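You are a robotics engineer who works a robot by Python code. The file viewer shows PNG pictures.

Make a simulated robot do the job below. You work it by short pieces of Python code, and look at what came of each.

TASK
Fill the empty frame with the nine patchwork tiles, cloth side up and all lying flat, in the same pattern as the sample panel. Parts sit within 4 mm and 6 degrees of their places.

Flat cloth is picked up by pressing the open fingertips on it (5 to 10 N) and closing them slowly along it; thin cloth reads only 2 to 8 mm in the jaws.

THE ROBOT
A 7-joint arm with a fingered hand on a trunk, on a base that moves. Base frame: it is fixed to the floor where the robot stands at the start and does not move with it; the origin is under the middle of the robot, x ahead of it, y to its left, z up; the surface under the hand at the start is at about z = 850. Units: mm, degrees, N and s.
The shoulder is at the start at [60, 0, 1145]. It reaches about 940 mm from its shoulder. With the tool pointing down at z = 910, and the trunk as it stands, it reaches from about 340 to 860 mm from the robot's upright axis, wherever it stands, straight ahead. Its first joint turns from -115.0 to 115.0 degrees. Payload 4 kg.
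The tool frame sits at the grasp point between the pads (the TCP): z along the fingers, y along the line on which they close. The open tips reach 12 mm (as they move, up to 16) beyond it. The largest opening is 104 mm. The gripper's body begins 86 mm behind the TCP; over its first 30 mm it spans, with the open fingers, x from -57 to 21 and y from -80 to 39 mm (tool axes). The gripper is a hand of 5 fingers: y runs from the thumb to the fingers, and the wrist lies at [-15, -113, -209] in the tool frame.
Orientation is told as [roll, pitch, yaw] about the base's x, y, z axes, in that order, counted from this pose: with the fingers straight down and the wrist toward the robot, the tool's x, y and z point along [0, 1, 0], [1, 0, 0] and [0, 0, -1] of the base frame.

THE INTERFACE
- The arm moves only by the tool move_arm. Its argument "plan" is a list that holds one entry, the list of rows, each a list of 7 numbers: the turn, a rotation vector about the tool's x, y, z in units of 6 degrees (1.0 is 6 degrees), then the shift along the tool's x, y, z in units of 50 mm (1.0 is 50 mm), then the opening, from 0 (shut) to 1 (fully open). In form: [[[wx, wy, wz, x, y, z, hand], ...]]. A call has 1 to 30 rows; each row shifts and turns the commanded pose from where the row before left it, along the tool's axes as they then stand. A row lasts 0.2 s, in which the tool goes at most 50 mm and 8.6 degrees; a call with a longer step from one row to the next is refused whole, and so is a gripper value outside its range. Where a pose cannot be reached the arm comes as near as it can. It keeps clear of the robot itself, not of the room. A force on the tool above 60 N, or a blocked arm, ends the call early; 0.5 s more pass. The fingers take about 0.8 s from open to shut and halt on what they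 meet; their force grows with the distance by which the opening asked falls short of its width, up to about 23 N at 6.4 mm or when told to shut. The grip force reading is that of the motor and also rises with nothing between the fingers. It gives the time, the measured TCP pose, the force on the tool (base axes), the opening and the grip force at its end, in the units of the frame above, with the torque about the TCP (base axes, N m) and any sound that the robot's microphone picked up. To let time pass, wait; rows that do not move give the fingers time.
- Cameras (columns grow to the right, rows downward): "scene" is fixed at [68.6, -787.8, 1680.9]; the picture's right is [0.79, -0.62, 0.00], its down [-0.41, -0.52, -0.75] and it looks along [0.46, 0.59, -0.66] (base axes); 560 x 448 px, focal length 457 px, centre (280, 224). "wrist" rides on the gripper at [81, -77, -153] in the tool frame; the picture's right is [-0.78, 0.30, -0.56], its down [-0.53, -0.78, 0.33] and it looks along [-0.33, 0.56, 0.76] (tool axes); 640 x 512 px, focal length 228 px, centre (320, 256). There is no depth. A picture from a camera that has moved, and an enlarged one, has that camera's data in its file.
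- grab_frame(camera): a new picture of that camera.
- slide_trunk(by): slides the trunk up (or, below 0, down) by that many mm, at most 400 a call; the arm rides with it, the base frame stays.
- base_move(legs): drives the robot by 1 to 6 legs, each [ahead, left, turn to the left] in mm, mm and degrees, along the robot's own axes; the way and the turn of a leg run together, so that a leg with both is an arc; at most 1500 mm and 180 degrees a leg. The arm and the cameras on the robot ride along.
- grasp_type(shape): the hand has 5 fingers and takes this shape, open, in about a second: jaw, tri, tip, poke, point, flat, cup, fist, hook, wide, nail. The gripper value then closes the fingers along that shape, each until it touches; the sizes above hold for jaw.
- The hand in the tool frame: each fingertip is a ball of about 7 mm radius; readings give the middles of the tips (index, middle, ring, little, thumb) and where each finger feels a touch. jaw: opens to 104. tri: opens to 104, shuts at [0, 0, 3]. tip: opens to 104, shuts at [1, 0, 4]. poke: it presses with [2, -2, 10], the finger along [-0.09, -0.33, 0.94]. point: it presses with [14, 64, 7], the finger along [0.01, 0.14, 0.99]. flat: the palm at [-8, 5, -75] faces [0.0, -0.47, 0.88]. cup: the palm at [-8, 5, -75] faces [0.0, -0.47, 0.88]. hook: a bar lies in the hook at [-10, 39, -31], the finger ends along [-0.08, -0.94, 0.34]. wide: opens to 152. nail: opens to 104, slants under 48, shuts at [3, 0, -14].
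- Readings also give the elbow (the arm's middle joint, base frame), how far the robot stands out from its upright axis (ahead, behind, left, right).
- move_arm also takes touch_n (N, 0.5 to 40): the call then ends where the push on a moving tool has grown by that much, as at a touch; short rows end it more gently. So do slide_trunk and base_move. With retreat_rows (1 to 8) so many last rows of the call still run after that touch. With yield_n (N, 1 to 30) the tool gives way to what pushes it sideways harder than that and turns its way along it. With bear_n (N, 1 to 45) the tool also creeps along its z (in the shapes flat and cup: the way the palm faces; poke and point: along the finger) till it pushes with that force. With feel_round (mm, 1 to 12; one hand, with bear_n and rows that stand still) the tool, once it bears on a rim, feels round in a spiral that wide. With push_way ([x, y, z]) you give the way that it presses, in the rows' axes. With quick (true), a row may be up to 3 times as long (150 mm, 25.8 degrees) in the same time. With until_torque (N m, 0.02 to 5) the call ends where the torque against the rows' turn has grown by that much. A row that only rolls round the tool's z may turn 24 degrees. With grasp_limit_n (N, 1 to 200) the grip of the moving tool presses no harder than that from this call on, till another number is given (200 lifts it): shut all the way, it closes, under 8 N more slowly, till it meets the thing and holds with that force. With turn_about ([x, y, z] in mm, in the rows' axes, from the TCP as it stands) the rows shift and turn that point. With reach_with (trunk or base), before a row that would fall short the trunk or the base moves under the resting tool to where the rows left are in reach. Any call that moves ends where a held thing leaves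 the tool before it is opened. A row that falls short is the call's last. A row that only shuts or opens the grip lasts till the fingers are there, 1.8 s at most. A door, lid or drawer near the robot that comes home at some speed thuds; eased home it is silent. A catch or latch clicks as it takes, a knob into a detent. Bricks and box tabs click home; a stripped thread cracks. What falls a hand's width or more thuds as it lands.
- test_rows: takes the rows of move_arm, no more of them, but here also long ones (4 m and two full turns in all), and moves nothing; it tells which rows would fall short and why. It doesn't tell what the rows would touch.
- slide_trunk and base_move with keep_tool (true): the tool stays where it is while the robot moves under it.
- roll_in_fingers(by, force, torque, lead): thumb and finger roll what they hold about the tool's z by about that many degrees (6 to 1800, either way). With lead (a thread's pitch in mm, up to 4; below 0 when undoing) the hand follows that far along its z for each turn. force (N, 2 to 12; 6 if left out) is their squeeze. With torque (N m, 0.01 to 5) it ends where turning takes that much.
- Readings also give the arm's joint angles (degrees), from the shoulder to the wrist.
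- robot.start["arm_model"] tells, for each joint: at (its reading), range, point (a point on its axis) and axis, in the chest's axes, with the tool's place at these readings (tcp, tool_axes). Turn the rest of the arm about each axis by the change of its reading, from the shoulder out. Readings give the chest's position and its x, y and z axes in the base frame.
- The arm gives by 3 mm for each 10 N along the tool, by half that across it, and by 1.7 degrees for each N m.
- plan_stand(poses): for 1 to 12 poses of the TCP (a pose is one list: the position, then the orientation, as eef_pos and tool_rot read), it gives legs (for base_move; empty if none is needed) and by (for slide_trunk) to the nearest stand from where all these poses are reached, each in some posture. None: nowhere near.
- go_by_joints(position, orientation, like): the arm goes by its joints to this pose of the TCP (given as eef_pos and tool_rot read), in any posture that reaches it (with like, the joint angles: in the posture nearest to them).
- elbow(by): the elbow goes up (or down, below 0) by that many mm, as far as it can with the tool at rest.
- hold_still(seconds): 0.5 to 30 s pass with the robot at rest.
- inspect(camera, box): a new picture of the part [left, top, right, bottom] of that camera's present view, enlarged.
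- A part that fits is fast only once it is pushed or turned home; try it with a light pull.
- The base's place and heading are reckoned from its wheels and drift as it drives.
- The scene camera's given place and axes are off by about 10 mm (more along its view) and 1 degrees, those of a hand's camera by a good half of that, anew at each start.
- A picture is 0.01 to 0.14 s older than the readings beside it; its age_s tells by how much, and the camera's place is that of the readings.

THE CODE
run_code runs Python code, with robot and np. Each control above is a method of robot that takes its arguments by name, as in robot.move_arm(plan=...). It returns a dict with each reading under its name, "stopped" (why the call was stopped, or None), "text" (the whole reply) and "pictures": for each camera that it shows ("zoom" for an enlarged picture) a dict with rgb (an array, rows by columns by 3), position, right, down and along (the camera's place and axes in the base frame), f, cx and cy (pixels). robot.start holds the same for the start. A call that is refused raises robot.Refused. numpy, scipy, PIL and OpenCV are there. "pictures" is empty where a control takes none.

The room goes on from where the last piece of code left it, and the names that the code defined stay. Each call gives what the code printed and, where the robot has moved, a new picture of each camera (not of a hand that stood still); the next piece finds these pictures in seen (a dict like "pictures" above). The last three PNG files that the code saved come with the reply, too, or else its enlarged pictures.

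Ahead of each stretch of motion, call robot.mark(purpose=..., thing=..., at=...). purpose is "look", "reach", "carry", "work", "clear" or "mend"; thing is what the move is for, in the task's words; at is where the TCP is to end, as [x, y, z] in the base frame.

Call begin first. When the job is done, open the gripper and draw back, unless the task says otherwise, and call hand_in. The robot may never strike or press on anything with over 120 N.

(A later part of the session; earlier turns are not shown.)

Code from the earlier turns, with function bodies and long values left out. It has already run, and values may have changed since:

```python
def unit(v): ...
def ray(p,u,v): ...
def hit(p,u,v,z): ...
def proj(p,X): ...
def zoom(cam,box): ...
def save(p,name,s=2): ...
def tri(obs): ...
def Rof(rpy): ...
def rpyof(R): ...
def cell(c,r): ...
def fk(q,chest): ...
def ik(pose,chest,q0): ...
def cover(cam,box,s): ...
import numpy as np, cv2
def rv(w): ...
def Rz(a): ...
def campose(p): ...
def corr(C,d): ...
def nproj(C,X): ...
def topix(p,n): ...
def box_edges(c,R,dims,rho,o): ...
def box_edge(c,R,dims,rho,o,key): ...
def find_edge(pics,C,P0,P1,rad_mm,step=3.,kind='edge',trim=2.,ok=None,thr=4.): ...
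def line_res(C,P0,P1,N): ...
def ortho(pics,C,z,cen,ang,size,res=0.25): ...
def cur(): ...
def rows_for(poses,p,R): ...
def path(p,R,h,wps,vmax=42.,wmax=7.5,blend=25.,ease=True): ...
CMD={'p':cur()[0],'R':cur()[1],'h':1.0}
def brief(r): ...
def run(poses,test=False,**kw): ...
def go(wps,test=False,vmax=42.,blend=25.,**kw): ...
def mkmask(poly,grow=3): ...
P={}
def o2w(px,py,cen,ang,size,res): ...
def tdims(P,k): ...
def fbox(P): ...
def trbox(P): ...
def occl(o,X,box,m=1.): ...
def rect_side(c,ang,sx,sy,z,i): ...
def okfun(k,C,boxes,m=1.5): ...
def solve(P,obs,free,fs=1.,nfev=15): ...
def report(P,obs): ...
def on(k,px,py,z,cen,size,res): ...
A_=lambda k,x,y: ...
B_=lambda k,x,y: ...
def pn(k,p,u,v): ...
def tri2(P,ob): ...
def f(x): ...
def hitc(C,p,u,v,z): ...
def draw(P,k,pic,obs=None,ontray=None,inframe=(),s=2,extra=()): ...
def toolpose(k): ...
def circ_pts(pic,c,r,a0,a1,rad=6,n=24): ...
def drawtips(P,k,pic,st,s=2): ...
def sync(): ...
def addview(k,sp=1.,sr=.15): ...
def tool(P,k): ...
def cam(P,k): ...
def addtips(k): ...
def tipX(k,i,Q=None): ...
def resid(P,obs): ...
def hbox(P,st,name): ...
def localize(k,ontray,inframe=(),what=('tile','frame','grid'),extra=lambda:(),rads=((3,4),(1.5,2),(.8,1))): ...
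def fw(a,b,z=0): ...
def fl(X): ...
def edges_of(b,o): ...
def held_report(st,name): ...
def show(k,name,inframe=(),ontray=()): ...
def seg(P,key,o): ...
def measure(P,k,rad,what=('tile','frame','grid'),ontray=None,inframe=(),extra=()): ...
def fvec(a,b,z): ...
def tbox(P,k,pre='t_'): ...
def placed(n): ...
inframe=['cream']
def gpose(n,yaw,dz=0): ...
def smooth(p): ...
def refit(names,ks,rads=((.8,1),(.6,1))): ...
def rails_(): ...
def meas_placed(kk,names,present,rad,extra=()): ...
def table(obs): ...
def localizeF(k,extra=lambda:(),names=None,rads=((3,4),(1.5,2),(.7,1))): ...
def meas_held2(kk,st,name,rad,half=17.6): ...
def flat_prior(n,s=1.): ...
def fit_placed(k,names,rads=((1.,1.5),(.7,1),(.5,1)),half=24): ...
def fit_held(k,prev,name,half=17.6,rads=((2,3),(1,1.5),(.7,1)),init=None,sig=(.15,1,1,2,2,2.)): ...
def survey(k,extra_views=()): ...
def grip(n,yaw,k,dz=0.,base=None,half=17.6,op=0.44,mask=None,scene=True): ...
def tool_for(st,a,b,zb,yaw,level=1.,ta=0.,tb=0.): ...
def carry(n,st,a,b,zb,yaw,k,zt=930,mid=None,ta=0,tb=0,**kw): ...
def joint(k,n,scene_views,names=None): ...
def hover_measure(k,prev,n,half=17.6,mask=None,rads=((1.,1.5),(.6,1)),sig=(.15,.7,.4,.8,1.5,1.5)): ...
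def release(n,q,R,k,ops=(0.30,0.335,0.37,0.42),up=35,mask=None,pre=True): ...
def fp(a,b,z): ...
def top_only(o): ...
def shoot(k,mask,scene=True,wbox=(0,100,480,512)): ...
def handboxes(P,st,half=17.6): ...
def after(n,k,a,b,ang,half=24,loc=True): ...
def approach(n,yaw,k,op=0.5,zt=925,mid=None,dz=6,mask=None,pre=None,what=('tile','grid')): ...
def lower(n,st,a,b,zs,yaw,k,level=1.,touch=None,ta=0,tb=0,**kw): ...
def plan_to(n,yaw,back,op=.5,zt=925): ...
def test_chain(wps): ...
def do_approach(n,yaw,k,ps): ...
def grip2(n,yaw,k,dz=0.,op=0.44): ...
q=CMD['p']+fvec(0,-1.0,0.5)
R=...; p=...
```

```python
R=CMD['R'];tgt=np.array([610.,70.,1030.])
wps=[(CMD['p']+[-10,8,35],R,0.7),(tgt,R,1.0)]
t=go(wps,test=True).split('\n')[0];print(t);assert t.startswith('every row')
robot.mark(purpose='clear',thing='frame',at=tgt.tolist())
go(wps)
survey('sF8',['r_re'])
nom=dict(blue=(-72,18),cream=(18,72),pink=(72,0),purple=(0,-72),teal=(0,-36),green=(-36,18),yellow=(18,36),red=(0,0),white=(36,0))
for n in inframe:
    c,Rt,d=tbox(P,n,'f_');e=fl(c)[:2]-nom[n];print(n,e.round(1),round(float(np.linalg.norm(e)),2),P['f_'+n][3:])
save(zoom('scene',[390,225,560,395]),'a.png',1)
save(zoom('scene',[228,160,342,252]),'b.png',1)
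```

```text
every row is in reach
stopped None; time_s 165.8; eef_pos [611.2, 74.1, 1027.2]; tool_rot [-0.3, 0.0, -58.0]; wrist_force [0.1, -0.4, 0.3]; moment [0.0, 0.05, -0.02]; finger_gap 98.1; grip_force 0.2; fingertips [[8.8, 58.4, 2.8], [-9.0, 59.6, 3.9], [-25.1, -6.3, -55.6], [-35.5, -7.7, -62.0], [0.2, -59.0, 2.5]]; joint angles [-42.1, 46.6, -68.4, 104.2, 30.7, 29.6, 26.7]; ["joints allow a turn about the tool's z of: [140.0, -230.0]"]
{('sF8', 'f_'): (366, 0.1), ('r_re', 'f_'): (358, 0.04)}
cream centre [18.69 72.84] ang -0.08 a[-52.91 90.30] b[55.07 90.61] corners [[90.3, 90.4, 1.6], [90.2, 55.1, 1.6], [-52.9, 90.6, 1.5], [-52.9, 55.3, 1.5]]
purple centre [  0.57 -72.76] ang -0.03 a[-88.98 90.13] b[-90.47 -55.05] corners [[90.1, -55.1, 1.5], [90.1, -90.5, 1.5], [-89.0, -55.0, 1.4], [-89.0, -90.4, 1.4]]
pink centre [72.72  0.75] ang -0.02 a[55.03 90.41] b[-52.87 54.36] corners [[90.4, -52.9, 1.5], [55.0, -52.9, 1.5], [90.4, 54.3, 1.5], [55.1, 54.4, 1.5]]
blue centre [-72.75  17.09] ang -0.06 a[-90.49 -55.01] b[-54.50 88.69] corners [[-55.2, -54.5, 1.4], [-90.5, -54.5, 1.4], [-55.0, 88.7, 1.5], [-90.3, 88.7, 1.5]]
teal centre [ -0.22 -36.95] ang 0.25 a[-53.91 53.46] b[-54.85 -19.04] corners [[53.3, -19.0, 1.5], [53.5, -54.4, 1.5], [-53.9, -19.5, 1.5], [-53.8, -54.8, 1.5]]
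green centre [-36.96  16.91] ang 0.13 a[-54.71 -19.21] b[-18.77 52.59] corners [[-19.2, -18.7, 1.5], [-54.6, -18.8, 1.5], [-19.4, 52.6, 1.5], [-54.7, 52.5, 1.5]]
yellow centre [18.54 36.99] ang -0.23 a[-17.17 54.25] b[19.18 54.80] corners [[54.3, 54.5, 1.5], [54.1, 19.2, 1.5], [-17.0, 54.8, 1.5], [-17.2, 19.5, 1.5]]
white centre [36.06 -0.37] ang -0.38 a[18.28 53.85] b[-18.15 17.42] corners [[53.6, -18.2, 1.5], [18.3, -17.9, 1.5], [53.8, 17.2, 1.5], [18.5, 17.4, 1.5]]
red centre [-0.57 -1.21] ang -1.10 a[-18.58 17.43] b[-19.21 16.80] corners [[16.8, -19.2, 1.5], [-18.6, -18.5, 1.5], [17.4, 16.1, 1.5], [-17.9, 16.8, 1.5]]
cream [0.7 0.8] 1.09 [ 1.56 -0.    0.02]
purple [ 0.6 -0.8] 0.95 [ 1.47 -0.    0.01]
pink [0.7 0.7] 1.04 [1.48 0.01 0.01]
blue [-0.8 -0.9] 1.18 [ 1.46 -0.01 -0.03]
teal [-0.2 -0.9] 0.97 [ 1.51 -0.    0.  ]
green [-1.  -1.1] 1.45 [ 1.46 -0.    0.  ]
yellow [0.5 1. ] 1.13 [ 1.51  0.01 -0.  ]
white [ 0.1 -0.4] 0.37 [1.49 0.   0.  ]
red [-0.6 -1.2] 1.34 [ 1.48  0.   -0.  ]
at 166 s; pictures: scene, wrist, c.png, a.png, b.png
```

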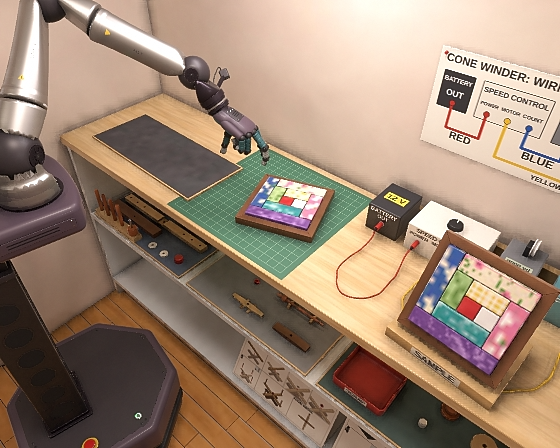

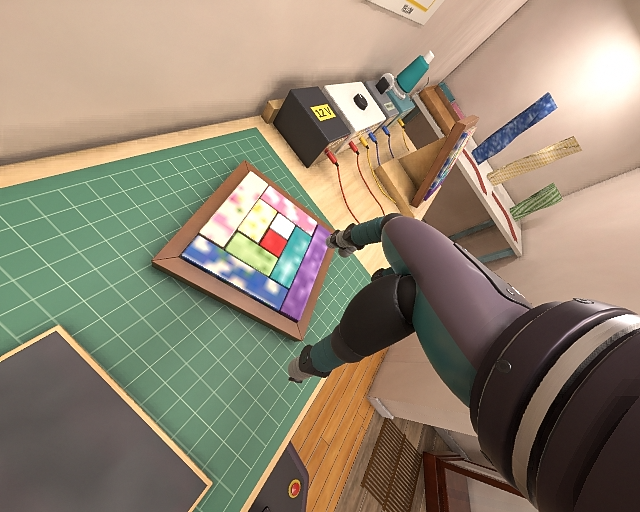

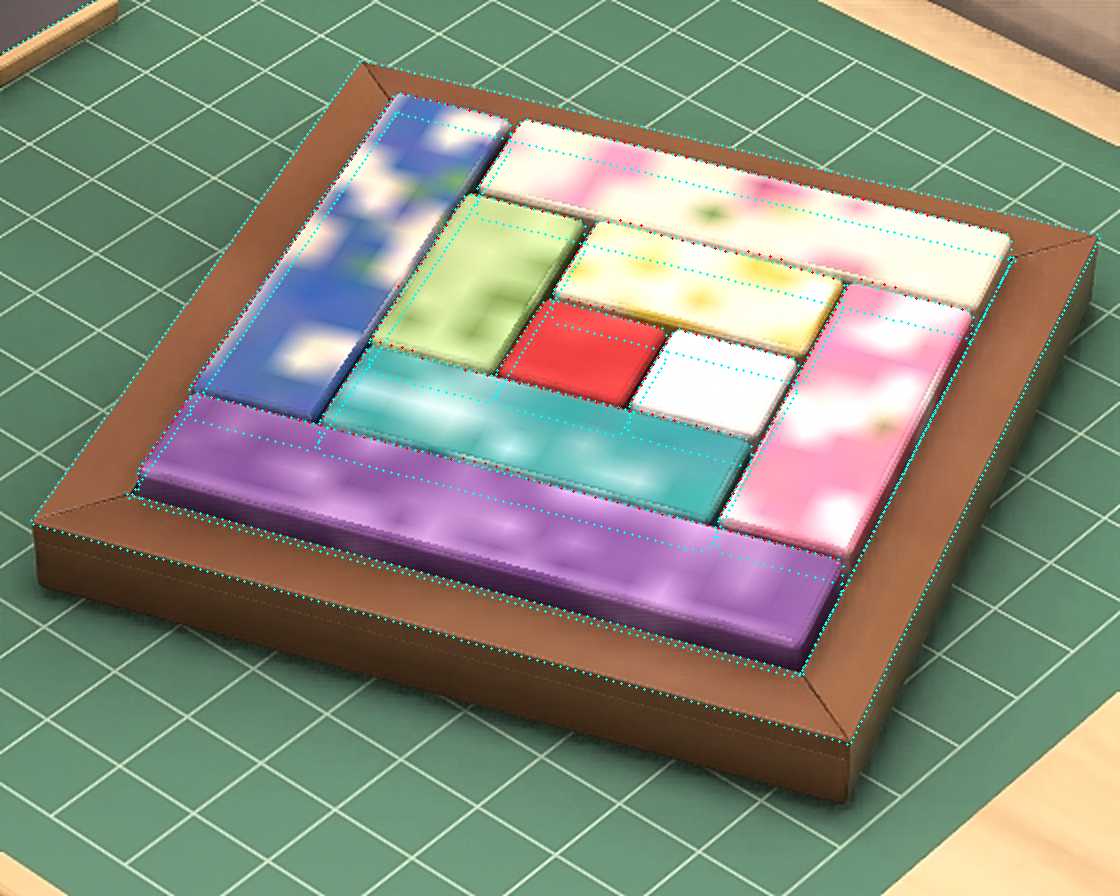

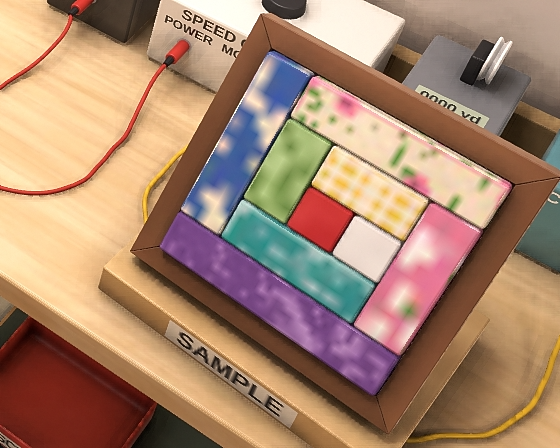

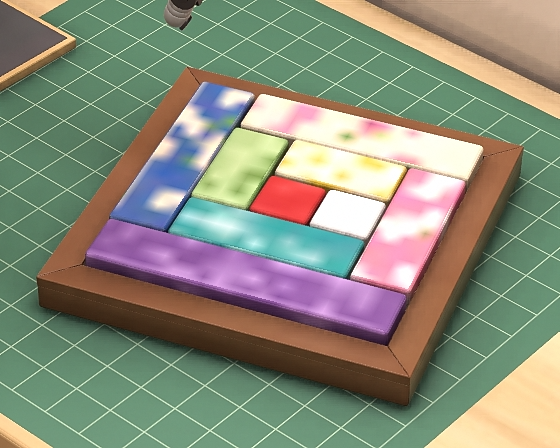

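Request:
hand_in()

```text
Handed in.
```

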